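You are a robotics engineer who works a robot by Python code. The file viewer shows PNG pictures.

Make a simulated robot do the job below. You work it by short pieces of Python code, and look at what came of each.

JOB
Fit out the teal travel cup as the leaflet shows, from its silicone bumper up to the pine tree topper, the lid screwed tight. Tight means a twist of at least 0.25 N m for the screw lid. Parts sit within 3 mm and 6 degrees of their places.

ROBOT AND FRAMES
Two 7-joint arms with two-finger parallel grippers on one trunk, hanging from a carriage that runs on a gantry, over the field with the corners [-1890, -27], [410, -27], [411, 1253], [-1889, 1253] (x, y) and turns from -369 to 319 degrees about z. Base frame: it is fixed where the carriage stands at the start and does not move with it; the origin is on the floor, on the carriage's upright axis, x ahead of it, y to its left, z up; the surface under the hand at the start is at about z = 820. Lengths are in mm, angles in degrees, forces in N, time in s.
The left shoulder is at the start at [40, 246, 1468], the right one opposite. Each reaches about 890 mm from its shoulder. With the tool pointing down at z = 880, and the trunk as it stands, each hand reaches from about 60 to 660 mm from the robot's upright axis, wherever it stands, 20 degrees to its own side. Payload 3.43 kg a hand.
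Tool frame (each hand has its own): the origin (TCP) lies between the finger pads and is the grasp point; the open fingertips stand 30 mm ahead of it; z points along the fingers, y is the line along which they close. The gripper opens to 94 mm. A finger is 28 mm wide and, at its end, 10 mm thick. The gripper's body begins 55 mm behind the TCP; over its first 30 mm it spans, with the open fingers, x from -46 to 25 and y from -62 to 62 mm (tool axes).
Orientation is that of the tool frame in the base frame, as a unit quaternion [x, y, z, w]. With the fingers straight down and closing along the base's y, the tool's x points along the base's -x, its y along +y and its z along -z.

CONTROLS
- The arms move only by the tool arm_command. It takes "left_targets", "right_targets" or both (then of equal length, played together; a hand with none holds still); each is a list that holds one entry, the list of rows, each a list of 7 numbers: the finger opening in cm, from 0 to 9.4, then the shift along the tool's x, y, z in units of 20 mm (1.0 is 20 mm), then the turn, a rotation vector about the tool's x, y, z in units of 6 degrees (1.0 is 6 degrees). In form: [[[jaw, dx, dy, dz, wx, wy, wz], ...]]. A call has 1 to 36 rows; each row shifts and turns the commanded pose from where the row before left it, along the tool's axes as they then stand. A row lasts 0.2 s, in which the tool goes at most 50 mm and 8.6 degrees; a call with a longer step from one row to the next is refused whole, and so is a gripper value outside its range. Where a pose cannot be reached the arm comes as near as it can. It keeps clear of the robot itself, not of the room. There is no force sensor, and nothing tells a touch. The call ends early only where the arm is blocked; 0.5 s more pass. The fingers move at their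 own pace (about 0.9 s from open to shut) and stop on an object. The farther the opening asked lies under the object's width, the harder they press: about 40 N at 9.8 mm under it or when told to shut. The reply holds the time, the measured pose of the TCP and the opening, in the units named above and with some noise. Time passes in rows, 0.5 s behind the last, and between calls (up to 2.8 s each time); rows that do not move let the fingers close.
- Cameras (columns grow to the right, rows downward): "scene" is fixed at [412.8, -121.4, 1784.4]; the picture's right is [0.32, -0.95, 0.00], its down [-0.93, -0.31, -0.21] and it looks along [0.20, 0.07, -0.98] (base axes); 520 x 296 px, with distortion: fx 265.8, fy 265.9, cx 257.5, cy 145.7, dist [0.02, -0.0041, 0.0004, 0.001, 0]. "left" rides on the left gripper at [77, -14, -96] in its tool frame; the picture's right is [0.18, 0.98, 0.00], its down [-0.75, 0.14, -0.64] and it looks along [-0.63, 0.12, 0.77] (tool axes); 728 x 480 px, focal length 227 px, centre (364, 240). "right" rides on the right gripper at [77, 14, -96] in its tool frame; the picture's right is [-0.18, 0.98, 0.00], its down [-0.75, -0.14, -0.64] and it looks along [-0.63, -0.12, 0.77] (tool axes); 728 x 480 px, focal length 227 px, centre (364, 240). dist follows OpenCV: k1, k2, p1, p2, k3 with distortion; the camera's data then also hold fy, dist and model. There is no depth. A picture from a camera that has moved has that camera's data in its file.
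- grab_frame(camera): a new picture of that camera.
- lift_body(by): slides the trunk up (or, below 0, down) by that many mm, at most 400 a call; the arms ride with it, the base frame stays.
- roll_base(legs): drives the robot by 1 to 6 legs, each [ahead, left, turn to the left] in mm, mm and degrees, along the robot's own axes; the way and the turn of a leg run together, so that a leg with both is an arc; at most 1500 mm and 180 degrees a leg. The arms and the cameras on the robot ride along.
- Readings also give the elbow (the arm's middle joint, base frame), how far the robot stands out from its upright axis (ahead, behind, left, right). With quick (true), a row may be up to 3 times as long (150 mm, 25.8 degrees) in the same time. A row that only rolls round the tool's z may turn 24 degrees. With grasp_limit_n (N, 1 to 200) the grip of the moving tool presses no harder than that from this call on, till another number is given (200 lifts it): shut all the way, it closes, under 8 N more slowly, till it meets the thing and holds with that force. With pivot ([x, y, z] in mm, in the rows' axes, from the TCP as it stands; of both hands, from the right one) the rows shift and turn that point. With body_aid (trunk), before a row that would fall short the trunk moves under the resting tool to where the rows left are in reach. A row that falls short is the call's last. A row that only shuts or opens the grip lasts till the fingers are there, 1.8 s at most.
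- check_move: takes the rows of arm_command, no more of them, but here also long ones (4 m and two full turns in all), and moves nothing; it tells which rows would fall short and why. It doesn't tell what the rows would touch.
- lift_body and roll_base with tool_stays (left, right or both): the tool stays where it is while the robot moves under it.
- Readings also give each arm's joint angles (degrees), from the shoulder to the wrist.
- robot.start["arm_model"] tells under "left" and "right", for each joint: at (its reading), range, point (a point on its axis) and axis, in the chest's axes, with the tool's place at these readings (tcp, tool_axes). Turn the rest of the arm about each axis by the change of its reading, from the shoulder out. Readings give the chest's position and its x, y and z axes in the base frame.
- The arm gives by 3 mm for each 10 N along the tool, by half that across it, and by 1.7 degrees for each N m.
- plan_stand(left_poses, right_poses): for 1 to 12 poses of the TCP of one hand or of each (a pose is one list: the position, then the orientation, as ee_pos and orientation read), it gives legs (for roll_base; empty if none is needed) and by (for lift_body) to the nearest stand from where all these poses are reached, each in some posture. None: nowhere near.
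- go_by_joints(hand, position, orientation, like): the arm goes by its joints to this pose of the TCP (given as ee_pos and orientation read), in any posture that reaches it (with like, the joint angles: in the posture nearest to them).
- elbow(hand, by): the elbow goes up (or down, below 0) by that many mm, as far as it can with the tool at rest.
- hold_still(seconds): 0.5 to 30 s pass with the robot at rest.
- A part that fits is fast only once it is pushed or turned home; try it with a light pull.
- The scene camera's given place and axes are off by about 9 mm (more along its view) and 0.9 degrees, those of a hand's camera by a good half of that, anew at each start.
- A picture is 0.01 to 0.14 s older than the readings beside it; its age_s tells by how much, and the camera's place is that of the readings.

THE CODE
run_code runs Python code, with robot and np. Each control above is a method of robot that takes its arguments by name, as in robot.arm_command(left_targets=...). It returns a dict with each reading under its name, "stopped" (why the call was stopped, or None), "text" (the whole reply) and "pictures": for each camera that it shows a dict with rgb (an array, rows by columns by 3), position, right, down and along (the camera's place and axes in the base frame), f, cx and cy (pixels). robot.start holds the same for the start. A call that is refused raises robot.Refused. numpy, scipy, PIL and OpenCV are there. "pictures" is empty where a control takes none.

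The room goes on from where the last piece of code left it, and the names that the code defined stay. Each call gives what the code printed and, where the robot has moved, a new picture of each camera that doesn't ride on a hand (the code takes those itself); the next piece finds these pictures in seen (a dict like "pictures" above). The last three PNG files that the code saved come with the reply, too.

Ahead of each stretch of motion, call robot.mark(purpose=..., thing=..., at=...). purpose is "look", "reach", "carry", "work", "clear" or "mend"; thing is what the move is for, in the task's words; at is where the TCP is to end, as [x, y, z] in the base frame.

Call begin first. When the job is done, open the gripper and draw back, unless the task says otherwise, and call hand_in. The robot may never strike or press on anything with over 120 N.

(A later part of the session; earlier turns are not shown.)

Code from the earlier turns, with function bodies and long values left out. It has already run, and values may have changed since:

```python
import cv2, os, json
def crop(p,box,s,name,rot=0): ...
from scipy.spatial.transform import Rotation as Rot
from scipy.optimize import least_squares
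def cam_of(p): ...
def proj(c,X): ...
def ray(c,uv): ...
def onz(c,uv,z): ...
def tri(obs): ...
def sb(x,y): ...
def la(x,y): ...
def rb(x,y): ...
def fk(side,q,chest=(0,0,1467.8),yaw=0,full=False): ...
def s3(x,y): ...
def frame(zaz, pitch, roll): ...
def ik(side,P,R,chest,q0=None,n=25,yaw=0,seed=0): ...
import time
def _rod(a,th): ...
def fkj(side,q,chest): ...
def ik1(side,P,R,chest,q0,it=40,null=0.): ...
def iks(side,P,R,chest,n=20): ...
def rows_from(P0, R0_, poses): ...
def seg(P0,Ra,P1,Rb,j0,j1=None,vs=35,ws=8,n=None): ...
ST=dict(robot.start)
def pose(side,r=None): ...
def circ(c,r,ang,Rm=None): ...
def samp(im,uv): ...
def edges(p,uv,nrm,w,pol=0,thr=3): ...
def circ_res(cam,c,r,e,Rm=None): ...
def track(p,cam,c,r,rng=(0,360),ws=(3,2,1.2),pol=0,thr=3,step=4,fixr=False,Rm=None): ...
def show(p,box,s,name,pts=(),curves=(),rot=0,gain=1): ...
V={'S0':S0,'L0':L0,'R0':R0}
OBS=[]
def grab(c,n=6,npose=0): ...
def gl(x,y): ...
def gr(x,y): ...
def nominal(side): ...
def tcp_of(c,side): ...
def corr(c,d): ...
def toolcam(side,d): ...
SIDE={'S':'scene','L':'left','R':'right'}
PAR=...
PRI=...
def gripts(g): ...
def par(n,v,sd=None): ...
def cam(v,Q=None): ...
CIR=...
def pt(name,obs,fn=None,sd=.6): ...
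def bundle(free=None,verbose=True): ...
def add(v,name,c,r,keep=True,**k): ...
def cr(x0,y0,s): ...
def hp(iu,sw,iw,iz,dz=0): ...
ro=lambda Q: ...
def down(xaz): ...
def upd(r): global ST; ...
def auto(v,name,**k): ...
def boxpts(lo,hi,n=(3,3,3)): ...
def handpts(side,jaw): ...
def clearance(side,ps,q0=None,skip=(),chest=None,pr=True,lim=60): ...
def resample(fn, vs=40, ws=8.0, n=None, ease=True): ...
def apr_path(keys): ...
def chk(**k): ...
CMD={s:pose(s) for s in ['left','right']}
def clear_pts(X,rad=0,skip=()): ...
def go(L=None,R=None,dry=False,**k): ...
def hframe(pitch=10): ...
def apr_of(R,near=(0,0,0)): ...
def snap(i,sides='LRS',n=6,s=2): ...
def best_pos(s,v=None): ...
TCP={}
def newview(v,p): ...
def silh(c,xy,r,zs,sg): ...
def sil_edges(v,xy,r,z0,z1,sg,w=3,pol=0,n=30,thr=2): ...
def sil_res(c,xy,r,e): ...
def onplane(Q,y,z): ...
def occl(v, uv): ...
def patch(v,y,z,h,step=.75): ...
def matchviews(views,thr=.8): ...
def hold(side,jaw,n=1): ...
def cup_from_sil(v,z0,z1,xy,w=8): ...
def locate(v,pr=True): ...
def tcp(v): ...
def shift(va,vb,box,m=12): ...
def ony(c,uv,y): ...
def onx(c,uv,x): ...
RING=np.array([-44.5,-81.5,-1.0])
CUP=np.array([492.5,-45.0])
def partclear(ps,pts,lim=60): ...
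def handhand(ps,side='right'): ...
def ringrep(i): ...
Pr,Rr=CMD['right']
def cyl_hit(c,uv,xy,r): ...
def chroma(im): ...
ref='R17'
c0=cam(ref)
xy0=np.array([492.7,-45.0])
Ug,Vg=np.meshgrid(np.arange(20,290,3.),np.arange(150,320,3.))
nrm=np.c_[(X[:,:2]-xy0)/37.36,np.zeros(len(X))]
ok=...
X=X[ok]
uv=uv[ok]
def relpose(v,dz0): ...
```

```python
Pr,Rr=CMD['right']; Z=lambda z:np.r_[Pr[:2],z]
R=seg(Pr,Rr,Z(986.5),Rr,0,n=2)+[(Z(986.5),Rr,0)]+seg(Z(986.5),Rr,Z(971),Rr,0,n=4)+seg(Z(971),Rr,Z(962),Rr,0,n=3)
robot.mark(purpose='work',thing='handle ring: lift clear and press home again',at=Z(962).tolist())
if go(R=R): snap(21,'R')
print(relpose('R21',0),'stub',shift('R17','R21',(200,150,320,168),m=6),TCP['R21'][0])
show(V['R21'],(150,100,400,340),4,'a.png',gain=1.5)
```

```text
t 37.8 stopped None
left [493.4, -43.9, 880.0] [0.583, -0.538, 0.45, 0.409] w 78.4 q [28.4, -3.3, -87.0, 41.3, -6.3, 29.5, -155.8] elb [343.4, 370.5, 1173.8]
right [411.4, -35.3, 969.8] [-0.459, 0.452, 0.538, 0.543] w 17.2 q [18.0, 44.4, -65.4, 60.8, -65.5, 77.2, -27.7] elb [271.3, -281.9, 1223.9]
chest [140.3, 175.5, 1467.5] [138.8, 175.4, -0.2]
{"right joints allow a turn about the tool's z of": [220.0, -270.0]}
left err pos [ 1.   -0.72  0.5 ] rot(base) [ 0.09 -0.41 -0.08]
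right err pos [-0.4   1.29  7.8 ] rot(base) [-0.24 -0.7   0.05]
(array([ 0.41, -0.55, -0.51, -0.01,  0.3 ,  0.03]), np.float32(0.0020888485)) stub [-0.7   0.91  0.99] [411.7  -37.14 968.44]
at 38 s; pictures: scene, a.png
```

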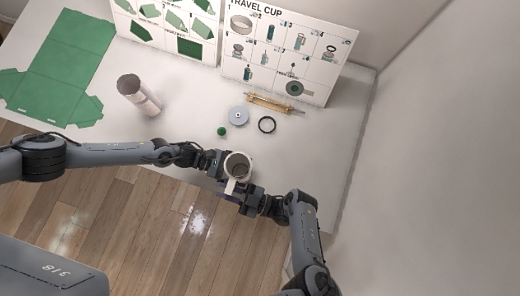

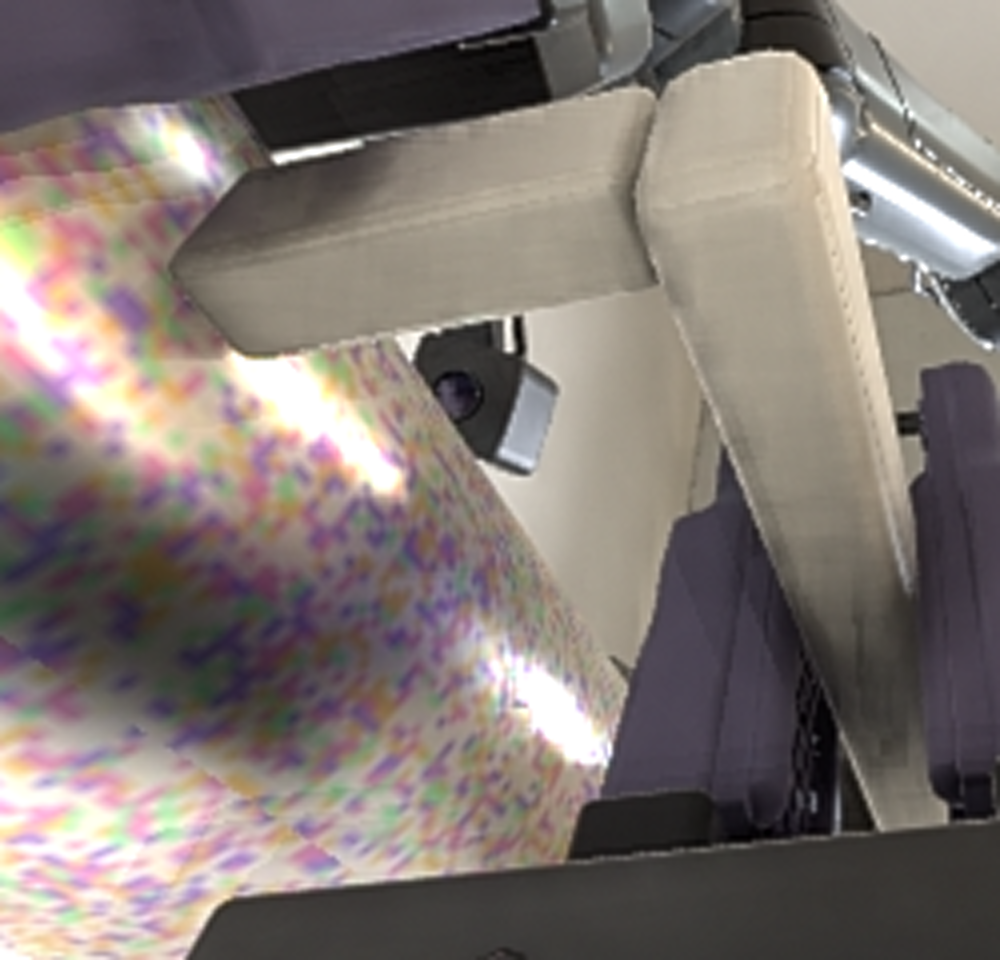

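```python
Pr,Rr=CMD['right']; P0=np.r_[Pr[:2],970.0]; P1=P0-Rr[:,2]*58
R=[(P0,Rr,0),(P0,Rr,32),(P0,Rr,32)]+seg(P0,Rr,P1,Rr,32,n=3)
robot.mark(purpose='clear',thing='handle ring',at=P1.tolist())
if go(R=R): snap(22,'RS')
show(V['S22'],(205,140,285,215),12,'b.png'); show(V['R22'],(200,130,400,320),6,'c.png',gain=1.5)
```

```text
t 39.6 stopped None
left [493.7, -43.8, 880.2] [0.585, -0.536, 0.449, 0.411] w 78.4 q [28.4, -3.3, -86.9, 41.6, -6.4, 29.3, -155.6] elb [340.9, 371.2, 1171.6]
right [412.1, -93.9, 961.2] [-0.454, 0.454, 0.542, 0.542] w 32.4 q [27.6, 46.7, -85.9, 54.0, -55.9, 92.7, -25.3] elb [300.3, -293.9, 1241.0]
chest [140.2, 177.4, 1468.0] [139.0, 175.4, -0.2]
{"right joints allow a turn about the tool's z of": [150.0, -260.0]}
left err pos [ 1.3  -0.62  0.7 ] rot(base) [ 0.01 -0.03  0.03]
right err pos [ 0.3  -0.19  1.27] rot(base) [ 0.1 -0.   0. ]
at 40 s; pictures: scene, a.png, b.png, c.png
```

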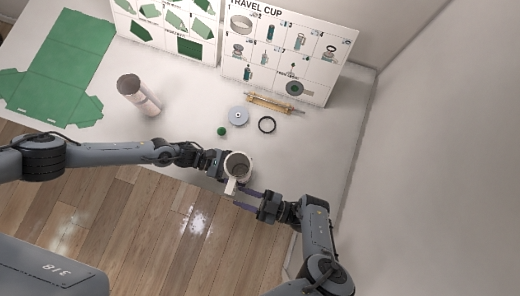

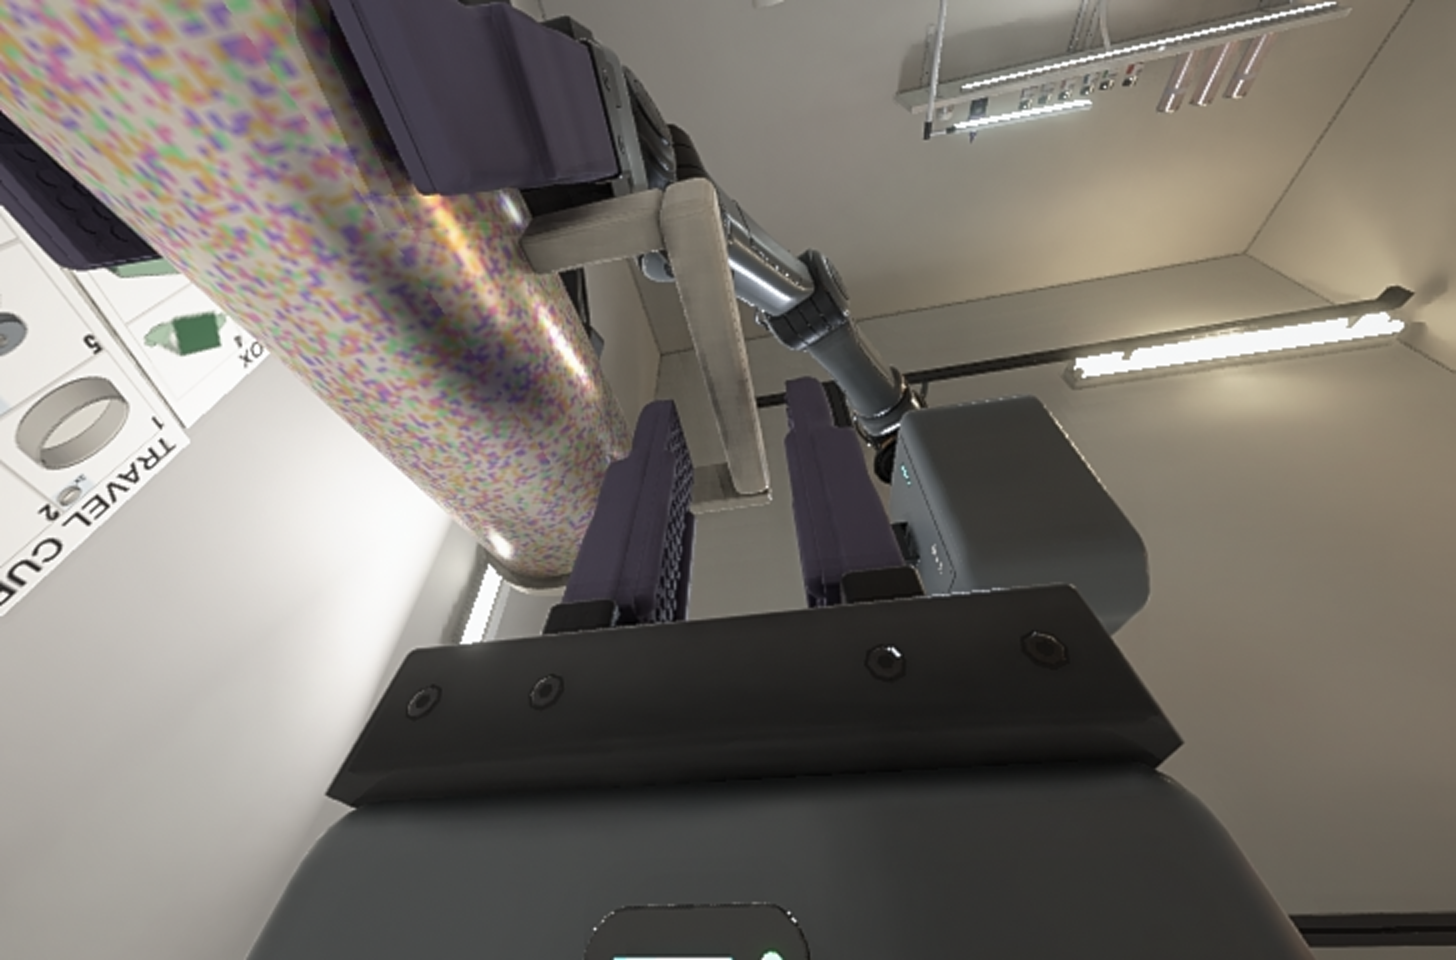

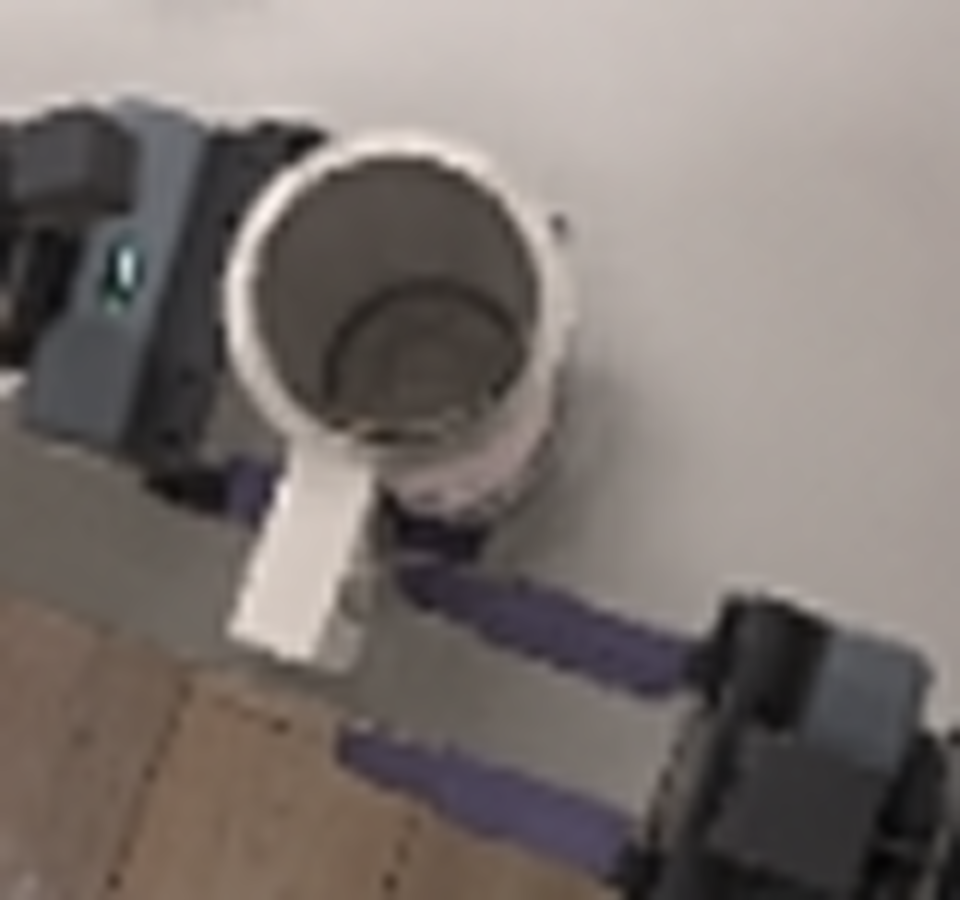

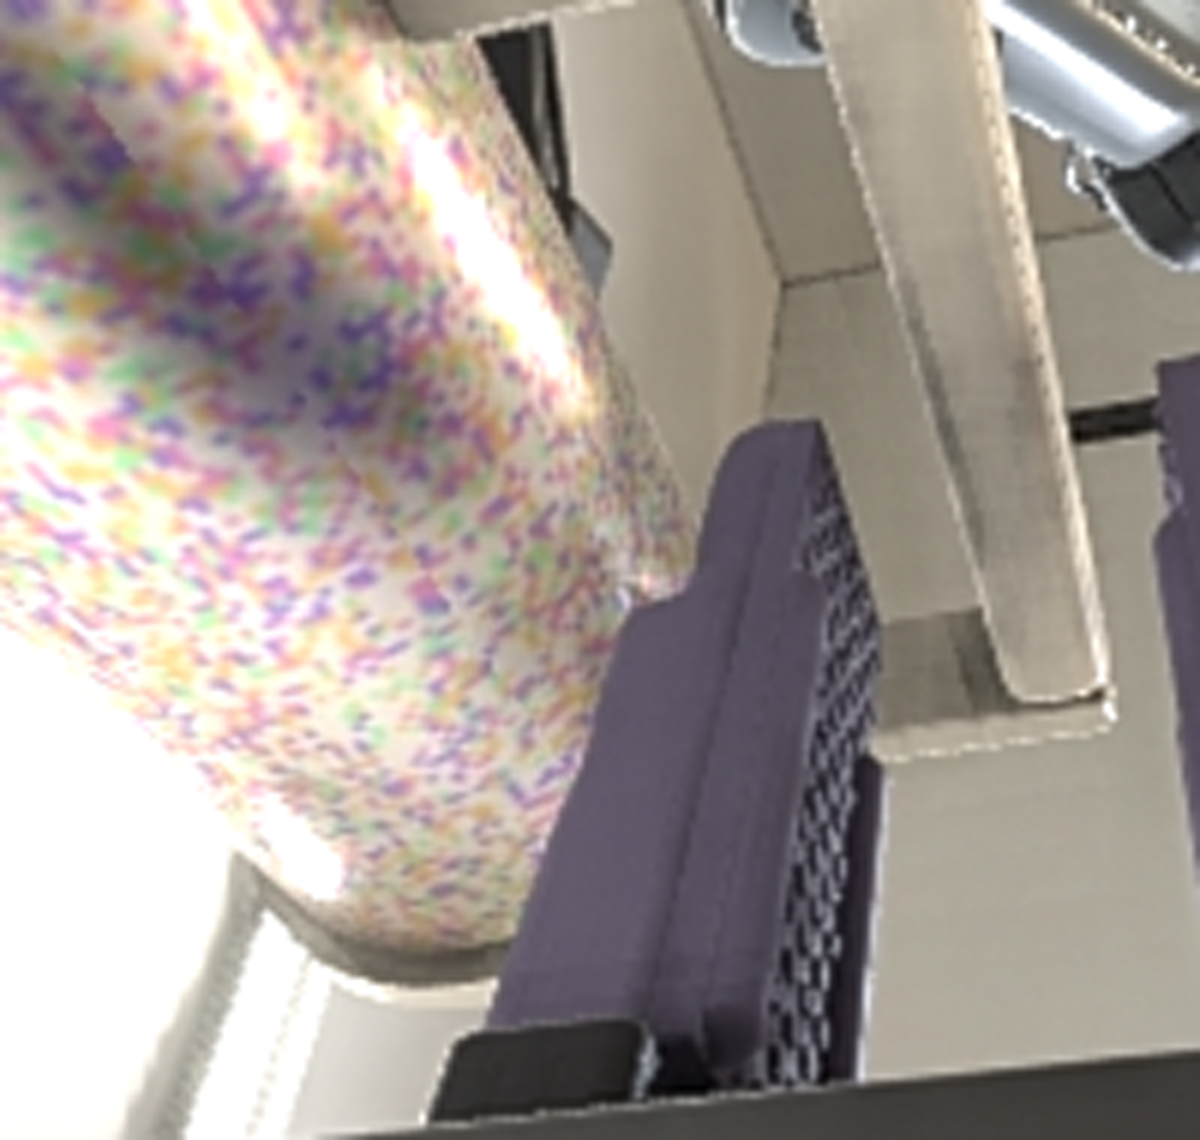

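```python
matchviews(['R22'],.93); locate('R22')
xy,es,f=cup_from_sil('R22',935,1000,CUP,w=4); print('cup R',xy,np.median(np.abs(f)))
c=cam('R22'); A2=np.arange(-150,-20,3)
show(V['R22'],(230,260,295,305),20,'a.png',curves=[proj(c,circ(np.r_[xy,1013.3],r,A2)) for r in (37.3,41.5)]+[proj(c,circ(np.r_[xy,1019],41.5,A2))],gain=1.3)
auto('L7','seal_o',pol=1,rng=(-80,80)); locate('L7'); c=cam('L7'); sc=PAR['seal']; zs=PAR['zt'][0]+PAR['seal_d'][0]
ti=add('L7','x',np.r_[sc,zs],28.5,keep=False,pol=-1,rng=(80,220),ws=(3,2,1)); tb=add('L7','x',np.r_[sc,819],28.5,keep=False,pol=-1,rng=(-70,30),ws=(3,2,1))
A3=np.arange(90,230,3)
show(V['L7'],(60,165,150,225),16,'b.png',curves=[proj(c,circ(np.r_[sc,z],r,A3)) for z,r in [(zs,33.75),(zs-3,33.75),(819,31)]],gain=3)
```

```text
fin 
top 
s5 
s6 
t7 
ti 
s4 
s3 
s2 
s1 
n5 R22:0.97(1.3,1.8)
locate R22 [ 0.21 -0.33 -0.09  0.    0.02 -0.22] rms 0.30535045203962763
cup R [495.75 -42.24] 0.9072051302476716
L7 seal_o [695.77 -77.58 828.22] 33.96 0.14 40 40
locate L7 [-0.    0.69 -0.35  0.05  0.03  0.03] rms 0.19916404958246411
L7 x [695.04 -76.15 828.22] 27.83 0.14 34 35
L7 x [694.84 -76.05 819.  ] 28.07 0.13 25 25
at 40 s; pictures: a.png, b.png
```

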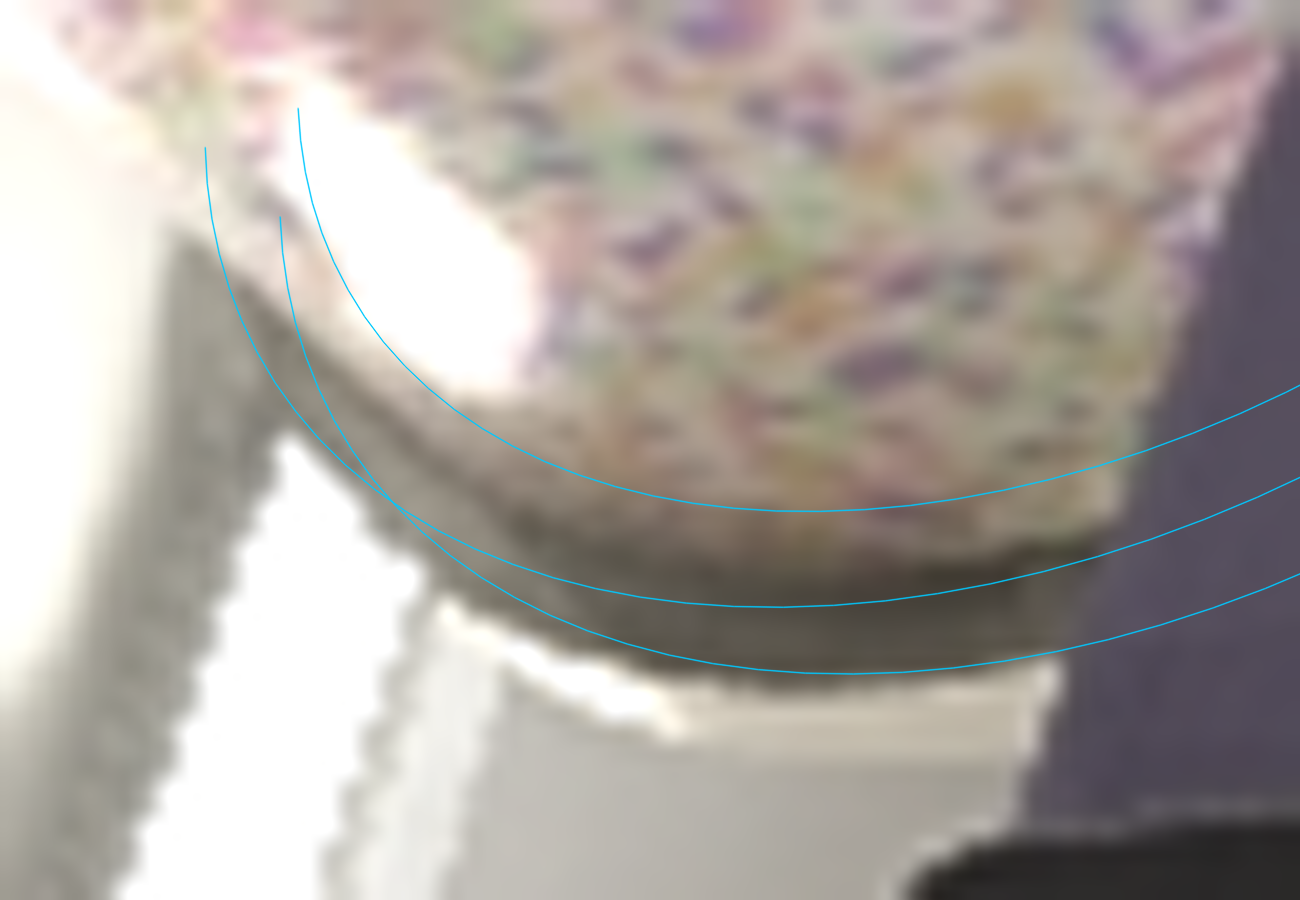

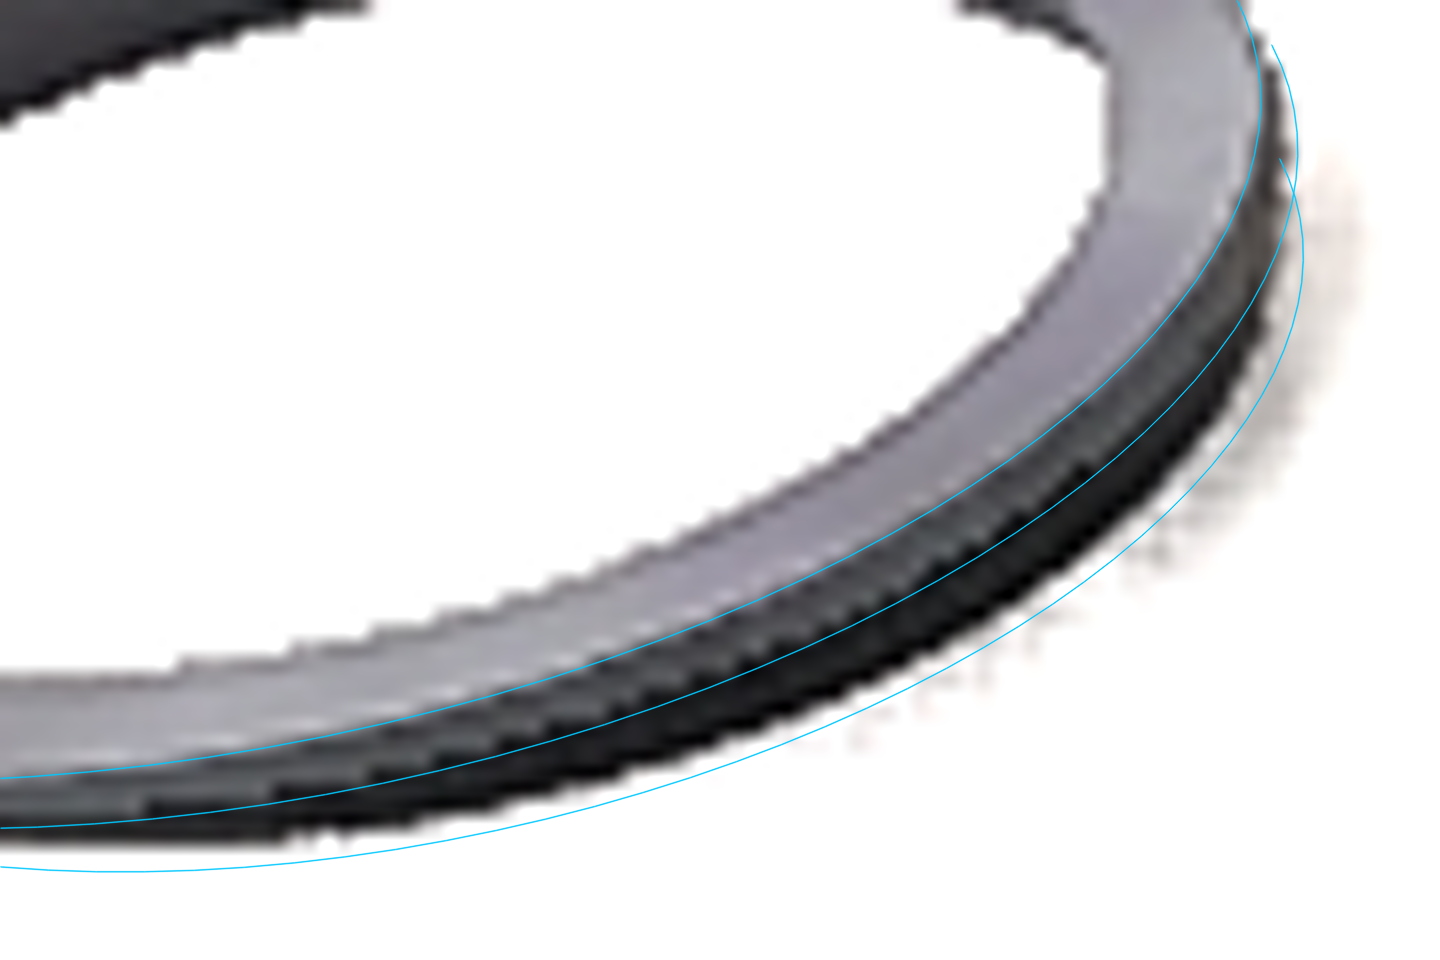

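```python
CUP=np.array([493.7,-44.8])
WORLD={'cup':(*CUP,41.6,1019),'neck':(*CUP,34,1028),'bar':(412,-45,12,1019),'stub':(440,-45,18,1019),'tumbler':(621,368,44,1005),'tree':(612.6,74.3,17,867),'lid':(692,37,39,840),'rest':(781,-76,22,845),'rest2':(781,-130,22,850)}
Pr,Rr=CMD['right']; SH=np.r_[PAR['seal'],872]
fr=apr_path([(0,*Pr,90,-10,-180,32),(.2,440,-128,962,90,12,-180,40),(.45,515,-142,955,90,42,-180,58),(.72,615,-112,928,90,72,-180,74),(1,*SH,90,90,-180,82)])
R=resample(fr,vs=38,ws=8.2); print(len(R)); qs=clearance('right',R); handhand(R)
for q,e,el in qs[::2]+qs[-1:]: print(np.round(q),round(e,1),np.round(el),np.round(fkj('right',q,ST['chest position'])[3][4]))
Rd=R[-1][1]
go(R=R+[(SH-[0,0,18],Rd,82),(SH+[0,0,60],Rd,0),(np.r_[600,-65,1075],Rd,0),(np.r_[CUP,1075],Rd,0),(np.r_[CUP,1050],Rd,0)],dry=True)
```

```text
14
right hand-stub 8@0; arm-wall 14@5; hand-cup 14@3; hand-rest 16@13; hand-bar 17@0; hand-neck 22@3; hand-table 23@13; hand-rest2 31@13; wrist-wall 58@2
hand-hand 37.5 @ 9
[ 26.  49. -81.  57. -57.  87. -23.] 0.0 [ 291. -306. 1251.] [ 446. -303. 1012.]
[ 18.  57. -60.  67. -59.  63. -16.] 0.0 [ 259. -337. 1274.] [ 456. -336. 1068.]
[ 17.  61. -53.  76. -55.  44.  -4.] 0.0 [ 253. -352. 1295.] [ 475. -334. 1118.]
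[ 25.  61. -55.  80. -55.  26.   4.] 0.0 [ 274. -352. 1305.] [ 514. -311. 1155.]
[ 35.  55. -61.  80. -59.   7.  10.] 0.0 [ 317. -331. 1300.] [ 564. -263. 1177.]
[ 46.  43. -70.  70. -63.  -9.  15.] 0.0 [ 382. -278. 1291.] [ 628. -191. 1178.]
[ 54.  24. -78.  43. -62. -17.  11.] 0.0 [ 444. -178. 1283.] [ 687. -115. 1148.]
[ 55.  17. -80.  32. -60. -16.   8.] 0.0 [ 456. -139. 1281.] [ 698.  -97. 1137.]
CHECK: every row is in reach
at 40 s; pictures: scene
```

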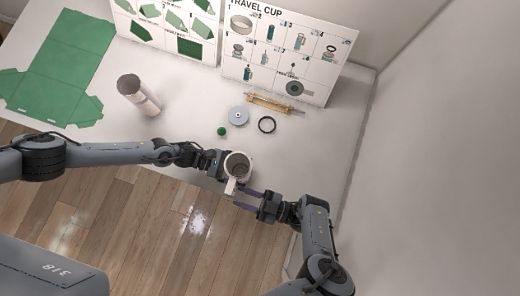

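```python
fr=apr_path([(0,*Pr,90,-10,-180,32),(.2,462,-127,955,90,4,-180,40),(.48,575,-118,928,90,34,-180,58),(.75,655,-94,903,90,66,-180,74),(1,*SH,90,90,-180,82)])
R=resample(fr,vs=40,ws=8.2); print(len(R)); qs=clearance('right',R); handhand(R)
print('elbow y min',min(el[1] for q,e,el in qs))
robot.mark(purpose='reach',thing='seal ring',at=SH.tolist())
if min(el[1] for q,e,el in qs)>-335 and go(R=R): snap(23,'RS')
```

```text
14
right hand-cup 4@4; hand-neck 12@4; hand-stub 14@0; hand-rest 16@13; hand-bar 20@0; hand-table 23@13; hand-rest2 31@13; arm-wall 41@2; wrist-wall 55@1
hand-hand 31.4 @ 6
elbow y min -312.07399723963016
t 42.7 stopped None
left [493.4, -43.9, 880.2] [0.584, -0.536, 0.449, 0.412] w 78.4 q [28.4, -3.3, -86.8, 41.5, -6.4, 29.3, -155.5] elb [344.8, 371.7, 1169.7]
right [695.0, -76.3, 872.7] [-0.706, 0.708, 0.0, -0.001] w 81.8 q [55.5, 16.7, -82.2, 31.9, -60.1, -14.2, 9.1] elb [456.8, -136.9, 1282.8]
chest [140.2, 177.4, 1468.0] [139.0, 175.4, -0.2]
{"right joints allow a turn about the tool's z of": [360.0, -230.0]}
left err pos [ 1.   -0.72  0.7 ] rot(base) [-0.1  -0.02 -0.09]
right err pos [-0.06 -0.09  0.7 ] rot(base) [-0.08  0.08 -0.16]
at 43 s; pictures: scene, a.png, b.png
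```

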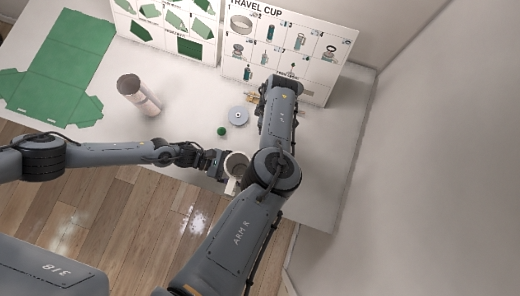

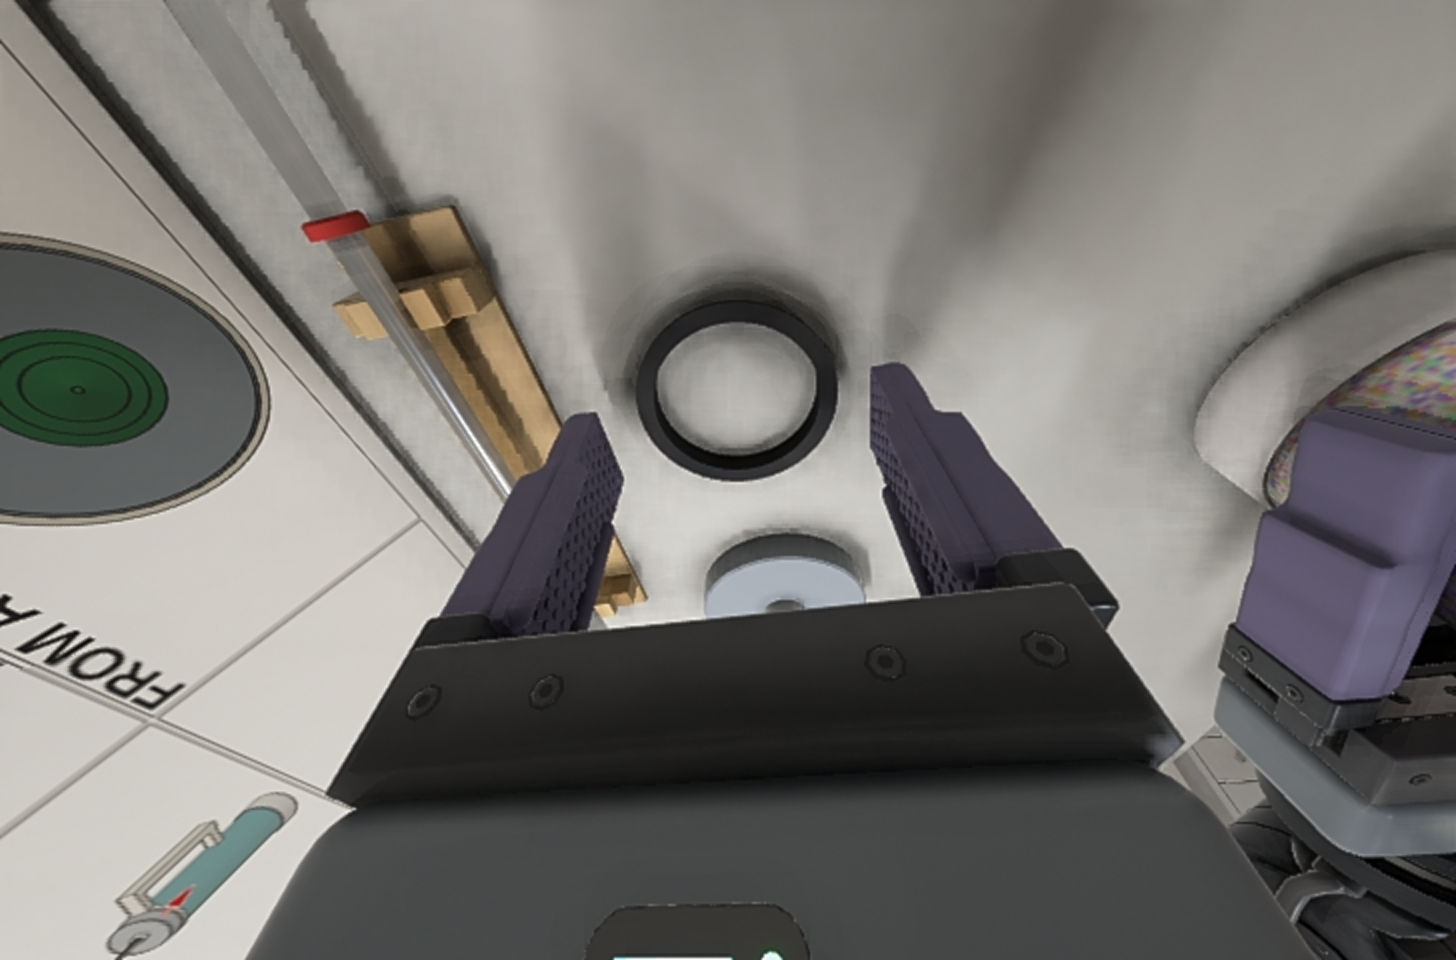

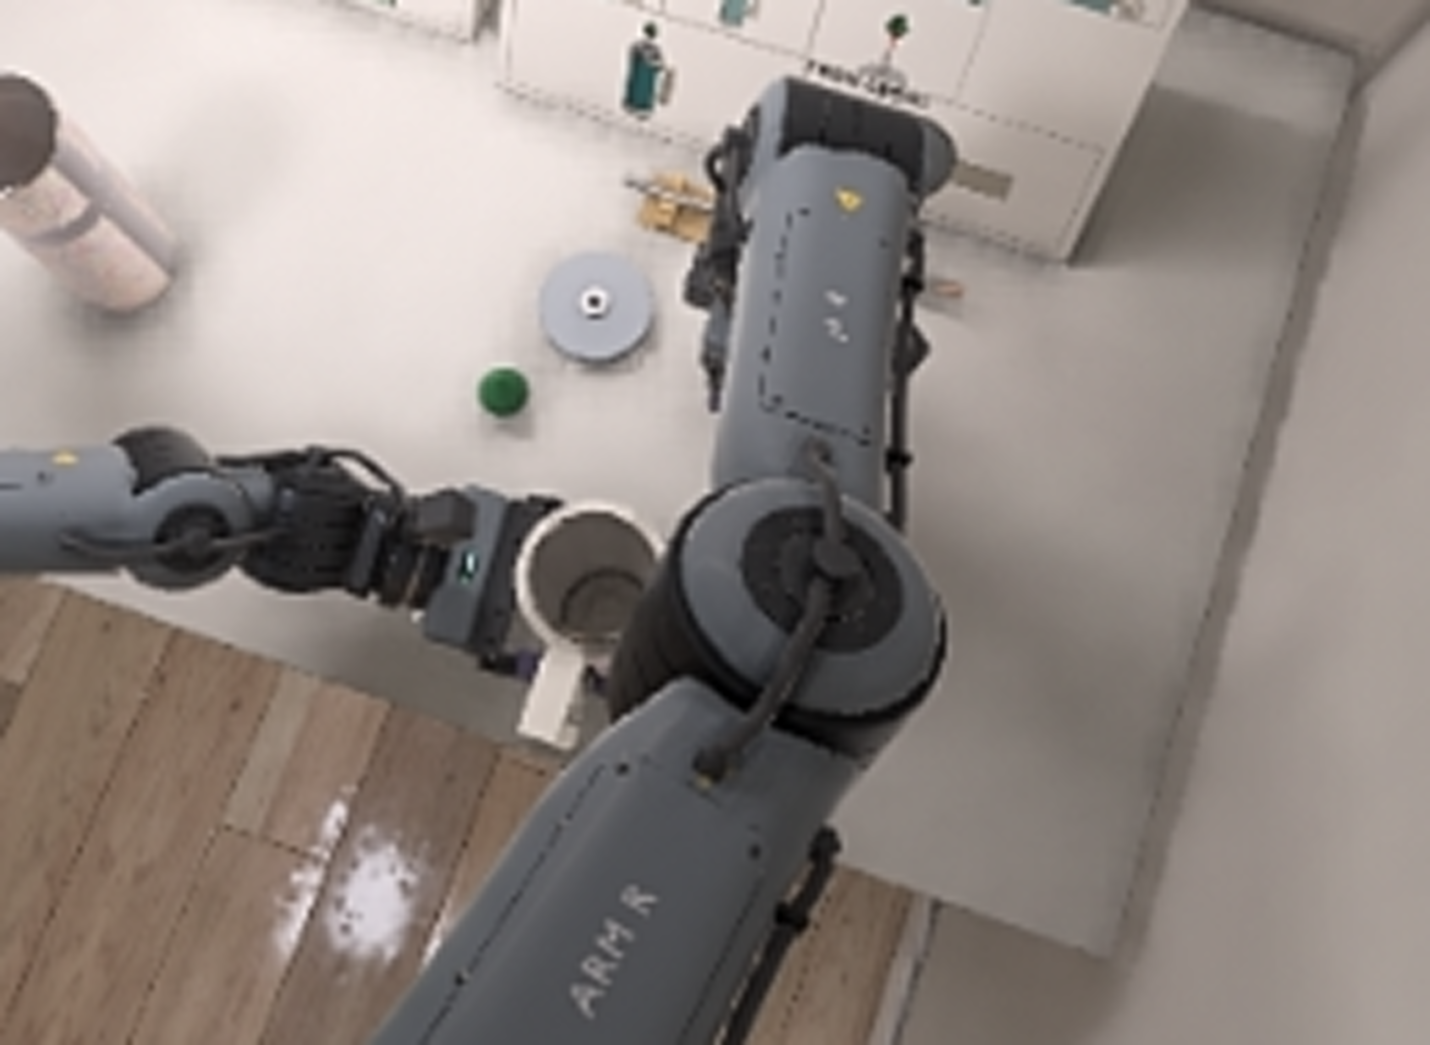

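```python
print('cup moved?',shift('S22','S23',(222,150,245,175),m=4))
par('seal_ri',[27.9],[1]); CIR['seal_i']=lambda Q:(np.r_[Q['seal'],Q['zt']+Q['seal_d'][0]],Q['seal_ri'][0]); CIR['seal_ib']=lambda Q:(np.r_[Q['seal'],Q['zt']],Q['seal_ri'][0])
auto('R23','seal_o',pol=1,rng=(-20,200)); auto('R23','seal_i',pol=-1,rng=(200,340)); auto('R23','seal_ib',pol=-1,rng=(20,160)); auto('R23','lid_o',rng=(200,340),fixr=True)
auto('L7','seal_i',pol=-1,rng=(80,220)); auto('L7','seal_ib',pol=-1,rng=(-70,30))
matchviews(['R23'],.93)
t0=time.time(); bundle(free=['left','right','grip','zt','seal','seal_d','seal_ri','lid','lid_d','nR23','nL7','nR1','nR3','nR0','nR2','nL0','nL3','nR9','nR10'],verbose=False); print(time.time()-t0)
print({k:PAR[k] for k in ['left','right','grip','zt','seal','seal_d','seal_ri','lid','lid_d','nR23']})
P,Rt=tcp('R23'); print(P,CMD['right'][0],'seal top in tool',Rt.T@(CIR['seal_o'](PAR)[0]-P))
show(V['R23'],(300,135,450,315),7,'a.png',[e for v,n,e in OBS if v=='R23'],gain=1.5)
```

```text
cup moved? [0.05 0.08 0.99]
R23 seal_o [694.39 -77.19 828.22] 33.79 0.16 55 55
R23 seal_i [694.33 -77.01 828.22] 28.04 0.17 33 35
R23 seal_ib [694.41 -77.28 818.97] 28.25 0.1 35 35
R23 lid_o [690.71  34.67 833.53] 38.49 0.25 27 35
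L7 seal_i [695.04 -76.15 828.22] 27.83 0.14 34 35
L7 seal_ib [694.88 -76.07 818.97] 28.08 0.13 25 25
fin 
top 
s5 
s6 
t7 
ti 
s4 
s3 
s2 
s1 
n5 
42.90543556213379
{'left': array([ 4.12,  0.31,  3.02, -0.69,  0.7 , -0.26]), 'right': array([-1.47, -3.31,  2.62,  0.43, -0.22, -0.39]), 'grip': array([ 24.42,  39.42,  21.6 , -63.74,  23.68,  47.52, -55.09,  23.81,  47.  , -73.8 ,  13.49,   1.1 ]), 'zt': array([819.15]), 'seal': array([695.07, -76.13]), 'seal_d': array([ 9.32, 33.79]), 'seal_ri': array([28.14]), 'lid': array([691.71,  36.94]), 'lid_d': array([14.67, 38.59,  5.91]), 'nR23': array([ 0.55, -0.06,  0.09,  0.34,  0.01, -0.07])}
[695.3  -75.31 871.88] [695.06 -76.21 872.  ] seal top in tool [ 1.08  0.16 43.4 ]
at 43 s; pictures: a.png
```

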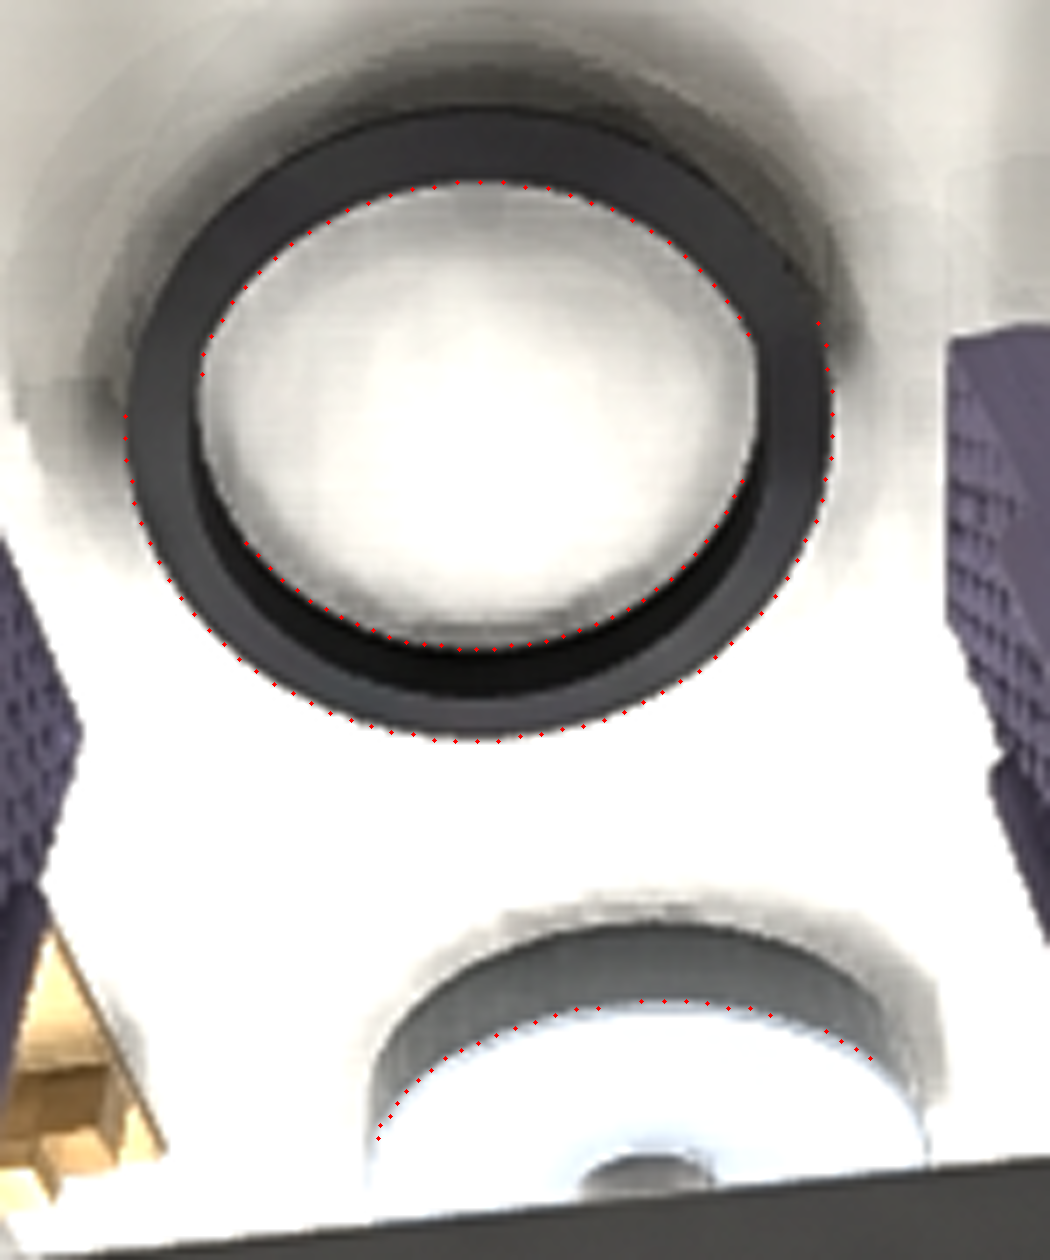

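```python
_nv=newview
def newview(v,p):
    _nv(v,p)
    if v[0]!='S': PRI['n'+v]=(np.zeros(6),np.array([.6,.6,.6,.15,.15,.15]))
def in_tool(v,circs,c0,n0=(0,0,1.),tilt=False,ws=(4,2,1.2),pr=True,step=4):
    # circs: (dz along tool z from the top face, r, ranges, polarity); returns the centre in the tool frame
    tc=toolcam(SIDE[v[0]],PAR[SIDE[v[0]]]); x=np.r_[c0,0,0].astype(float)
    for w in ws:
        Rm=Rot.from_rotvec(np.radians([x[3],x[4],0])).as_matrix(); E=[]
        for dz,r,rngs,pol in circs:
            ang=np.concatenate([np.arange(a,b,step) for a,b in rngs]); c=x[:3]+Rm[:,2]*dz
            u=proj(tc,circ(c,r,ang,Rm)); t=proj(tc,circ(c,r,ang+.1,Rm))-u; t/=np.linalg.norm(t,axis=1)[:,None]
            n=np.stack([t[:,1],-t[:,0]],1); n*=np.sign(((proj(tc,circ(c,r+.1,ang,Rm))-u)*n).sum(1))[:,None]
            e,ok=edges(V[v],u,n,w,pol,2); E.append(e[ok])
        def f(x):
            Rm=Rot.from_rotvec(np.radians([x[3],x[4],0])).as_matrix()
            return np.concatenate([circ_res(tc,x[:3]+Rm[:,2]*dz,r,e,Rm) for (dz,r,_,_),e in zip(circs,E) if len(e)]+[x[3:]*(.05 if tilt else 50)])
        s=least_squares(f,x,loss='cauchy',f_scale=.3); x=s.x
    if pr: print(v,'in tool',x,'res',round(float(np.median(np.abs(s.fun))),2),[len(e) for e in E])
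    return x,E
SEAL=[(0,33.79,[(115,245)],1),(0,28.14,[(-65,65)],-1),(9.3,28.14,[(115,245)],-1)]
x,E=in_tool('R23',SEAL,(1,0,43.4))
Pr,Rr=CMD['right']; Pg=Pr+[0,-.6,-(x[2]-26.7)]
robot.mark(purpose='reach',thing='seal ring',at=Pg.tolist())
if go(R=seg(Pr,Rr,Pg,Rr,82,77,n=2)): snap(24,'R')
x,E=in_tool('R24',SEAL,(0.4,0,26.7)); show(V['R24'],(280,135,460,295),7,'a.png',E,gain=1.5)
```

```text
R23 in tool [ 1.04  0.11 43.42  0.   -0.  ] res 0.08 [33, 33, 33]
t 43.7 stopped None
left [493.4, -43.9, 880.2] [0.584, -0.536, 0.449, 0.412] w 78.4 q [28.4, -3.3, -86.8, 41.5, -6.4, 29.3, -155.5] elb [344.0, 373.7, 1169.6]
right [695.9, -77.5, 855.0] [-0.706, 0.708, 0.0, -0.001] w 77.0 q [54.9, 12.3, -83.3, 22.8, -57.6, -11.1, 5.1] elb [459.1, -111.8, 1278.0]
chest [140.1, 177.4, 1468.0] [139.0, 175.4, -0.2]
{"right joints allow a turn about the tool's z of": [360.0, -220.0]}
left err pos [ 1.   -0.72  0.7 ] rot(base) [-0.1  -0.02 -0.09]
right err pos [ 0.84 -0.69 -0.28] rot(base) [-0.08  0.08 -0.16]
R24 in tool [-0.28 -0.4  26.5   0.   -0.  ] res 0.1 [33, 33, 33]
at 44 s; pictures: scene, a.png
```

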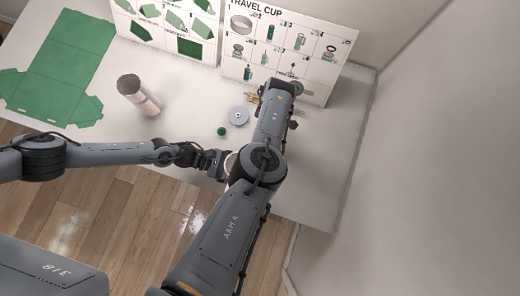

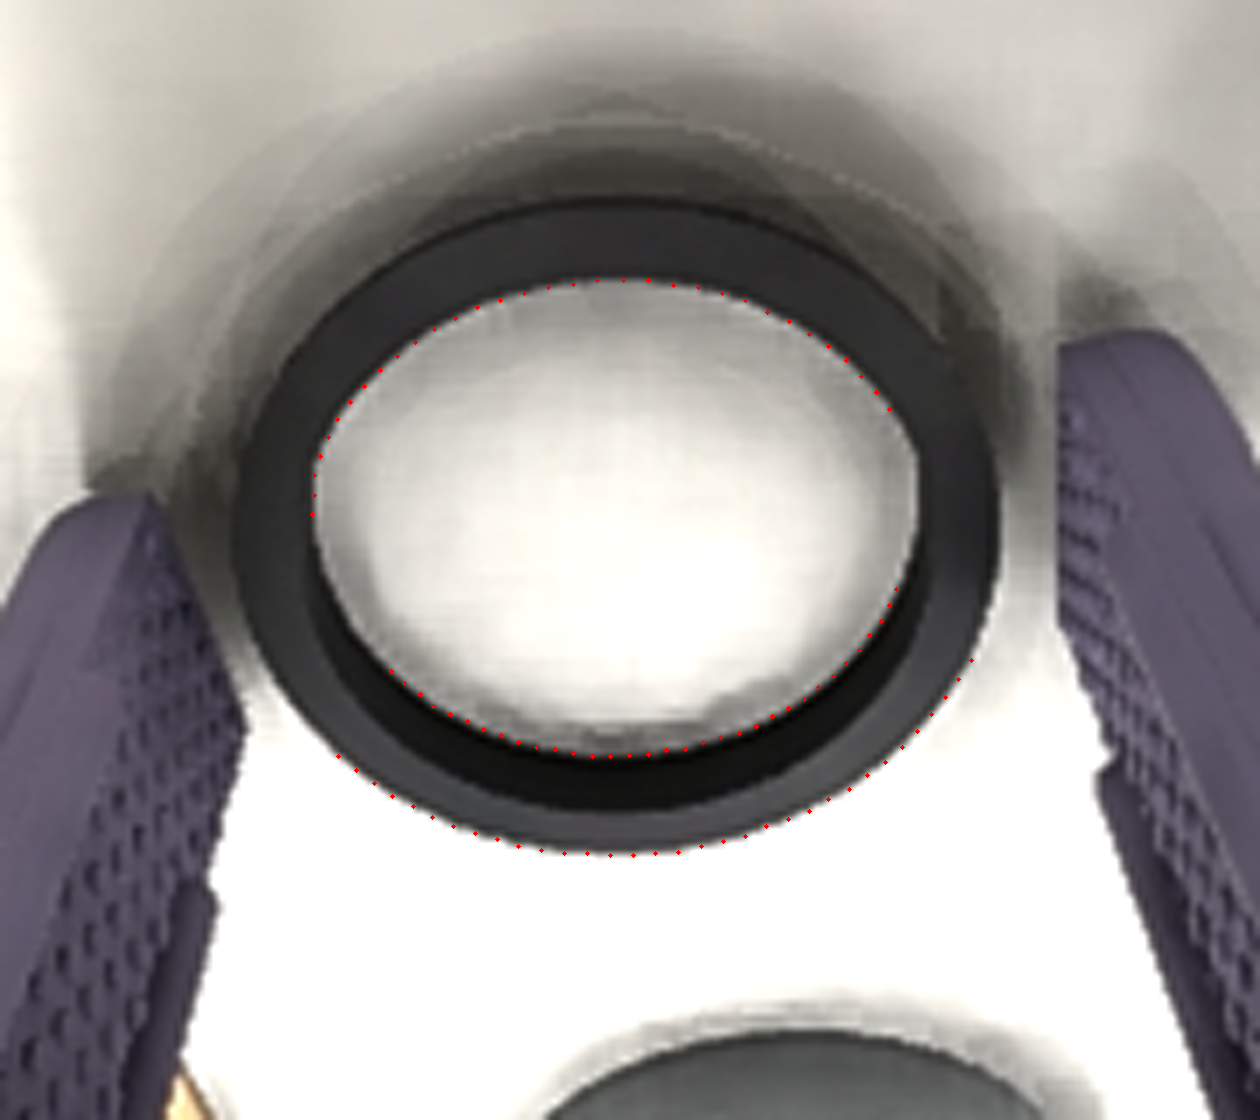

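```python
Pr,Rr=CMD['right']
go(R=hold('right',0,3),grasp_limit_n=22); snap(25,'R')
x,E=in_tool('R25',SEAL,x[:3],tilt=True)
if 60<ST['right_gripper_width']<72:
    robot.mark(purpose='carry',thing='seal ring',at=[493.7,-44.8,1070])
    go(R=seg(Pr,Rr,Pr+[-6,0,30],Rr,0,n=2)); snap(26,'R')
    x,E=in_tool('R26',SEAL,x[:3],tilt=True); show(V['R26'],(280,135,460,295),7,'a.png',E,gain=1.5)
```

```text
t 45.3 stopped None
left [493.3, -43.9, 880.2] [0.586, -0.535, 0.45, 0.41] w 78.4 q [28.4, -3.3, -86.8, 41.6, -6.4, 29.3, -155.5] elb [344.0, 373.7, 1169.6]
right [696.3, -75.2, 854.8] [-0.706, 0.708, 0.0, -0.001] w 66.3 q [55.0, 12.2, -83.3, 22.6, -57.6, -11.1, 5.0] elb [459.1, -111.8, 1278.0]
chest [140.1, 177.4, 1468.0] [139.0, 175.4, -0.2]
{"right joints allow a turn about the tool's z of": [360.0, -220.0]}
left err pos [ 0.9  -0.72  0.7 ] rot(base) [ 0.01 -0.06  0.25]
right err pos [ 1.24  1.61 -0.48] rot(base) [-0.08  0.08 -0.16]
R25 in tool [-0.48 -0.32 26.54  0.06 -0.06] res 0.08 [33, 33, 33]
t 46.2 stopped None
left [493.3, -43.8, 880.2] [0.586, -0.535, 0.45, 0.41] w 78.4 q [28.4, -3.3, -86.9, 41.6, -6.5, 29.2, -155.5] elb [344.0, 373.7, 1169.6]
right [691.2, -76.2, 885.6] [-0.706, 0.708, 0.0, -0.001] w 66.3 q [55.4, 21.0, -80.6, 40.5, -62.2, -17.0, 12.5] elb [451.5, -162.7, 1288.5]
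chest [140.1, 177.4, 1468.0] [139.0, 175.5, -0.2]
{"right joints allow a turn about the tool's z of": [360.0, -230.0]}
left err pos [ 0.9  -0.62  0.7 ] rot(base) [ 0.01 -0.06  0.25]
right err pos [2.14 0.61 0.32] rot(base) [-0.08  0.08 -0.16]
R26 in tool [-0.54 -0.34 26.7   0.07 -0.33] res 0.09 [33, 33, 33]
at 46 s; pictures: scene, a.png
```

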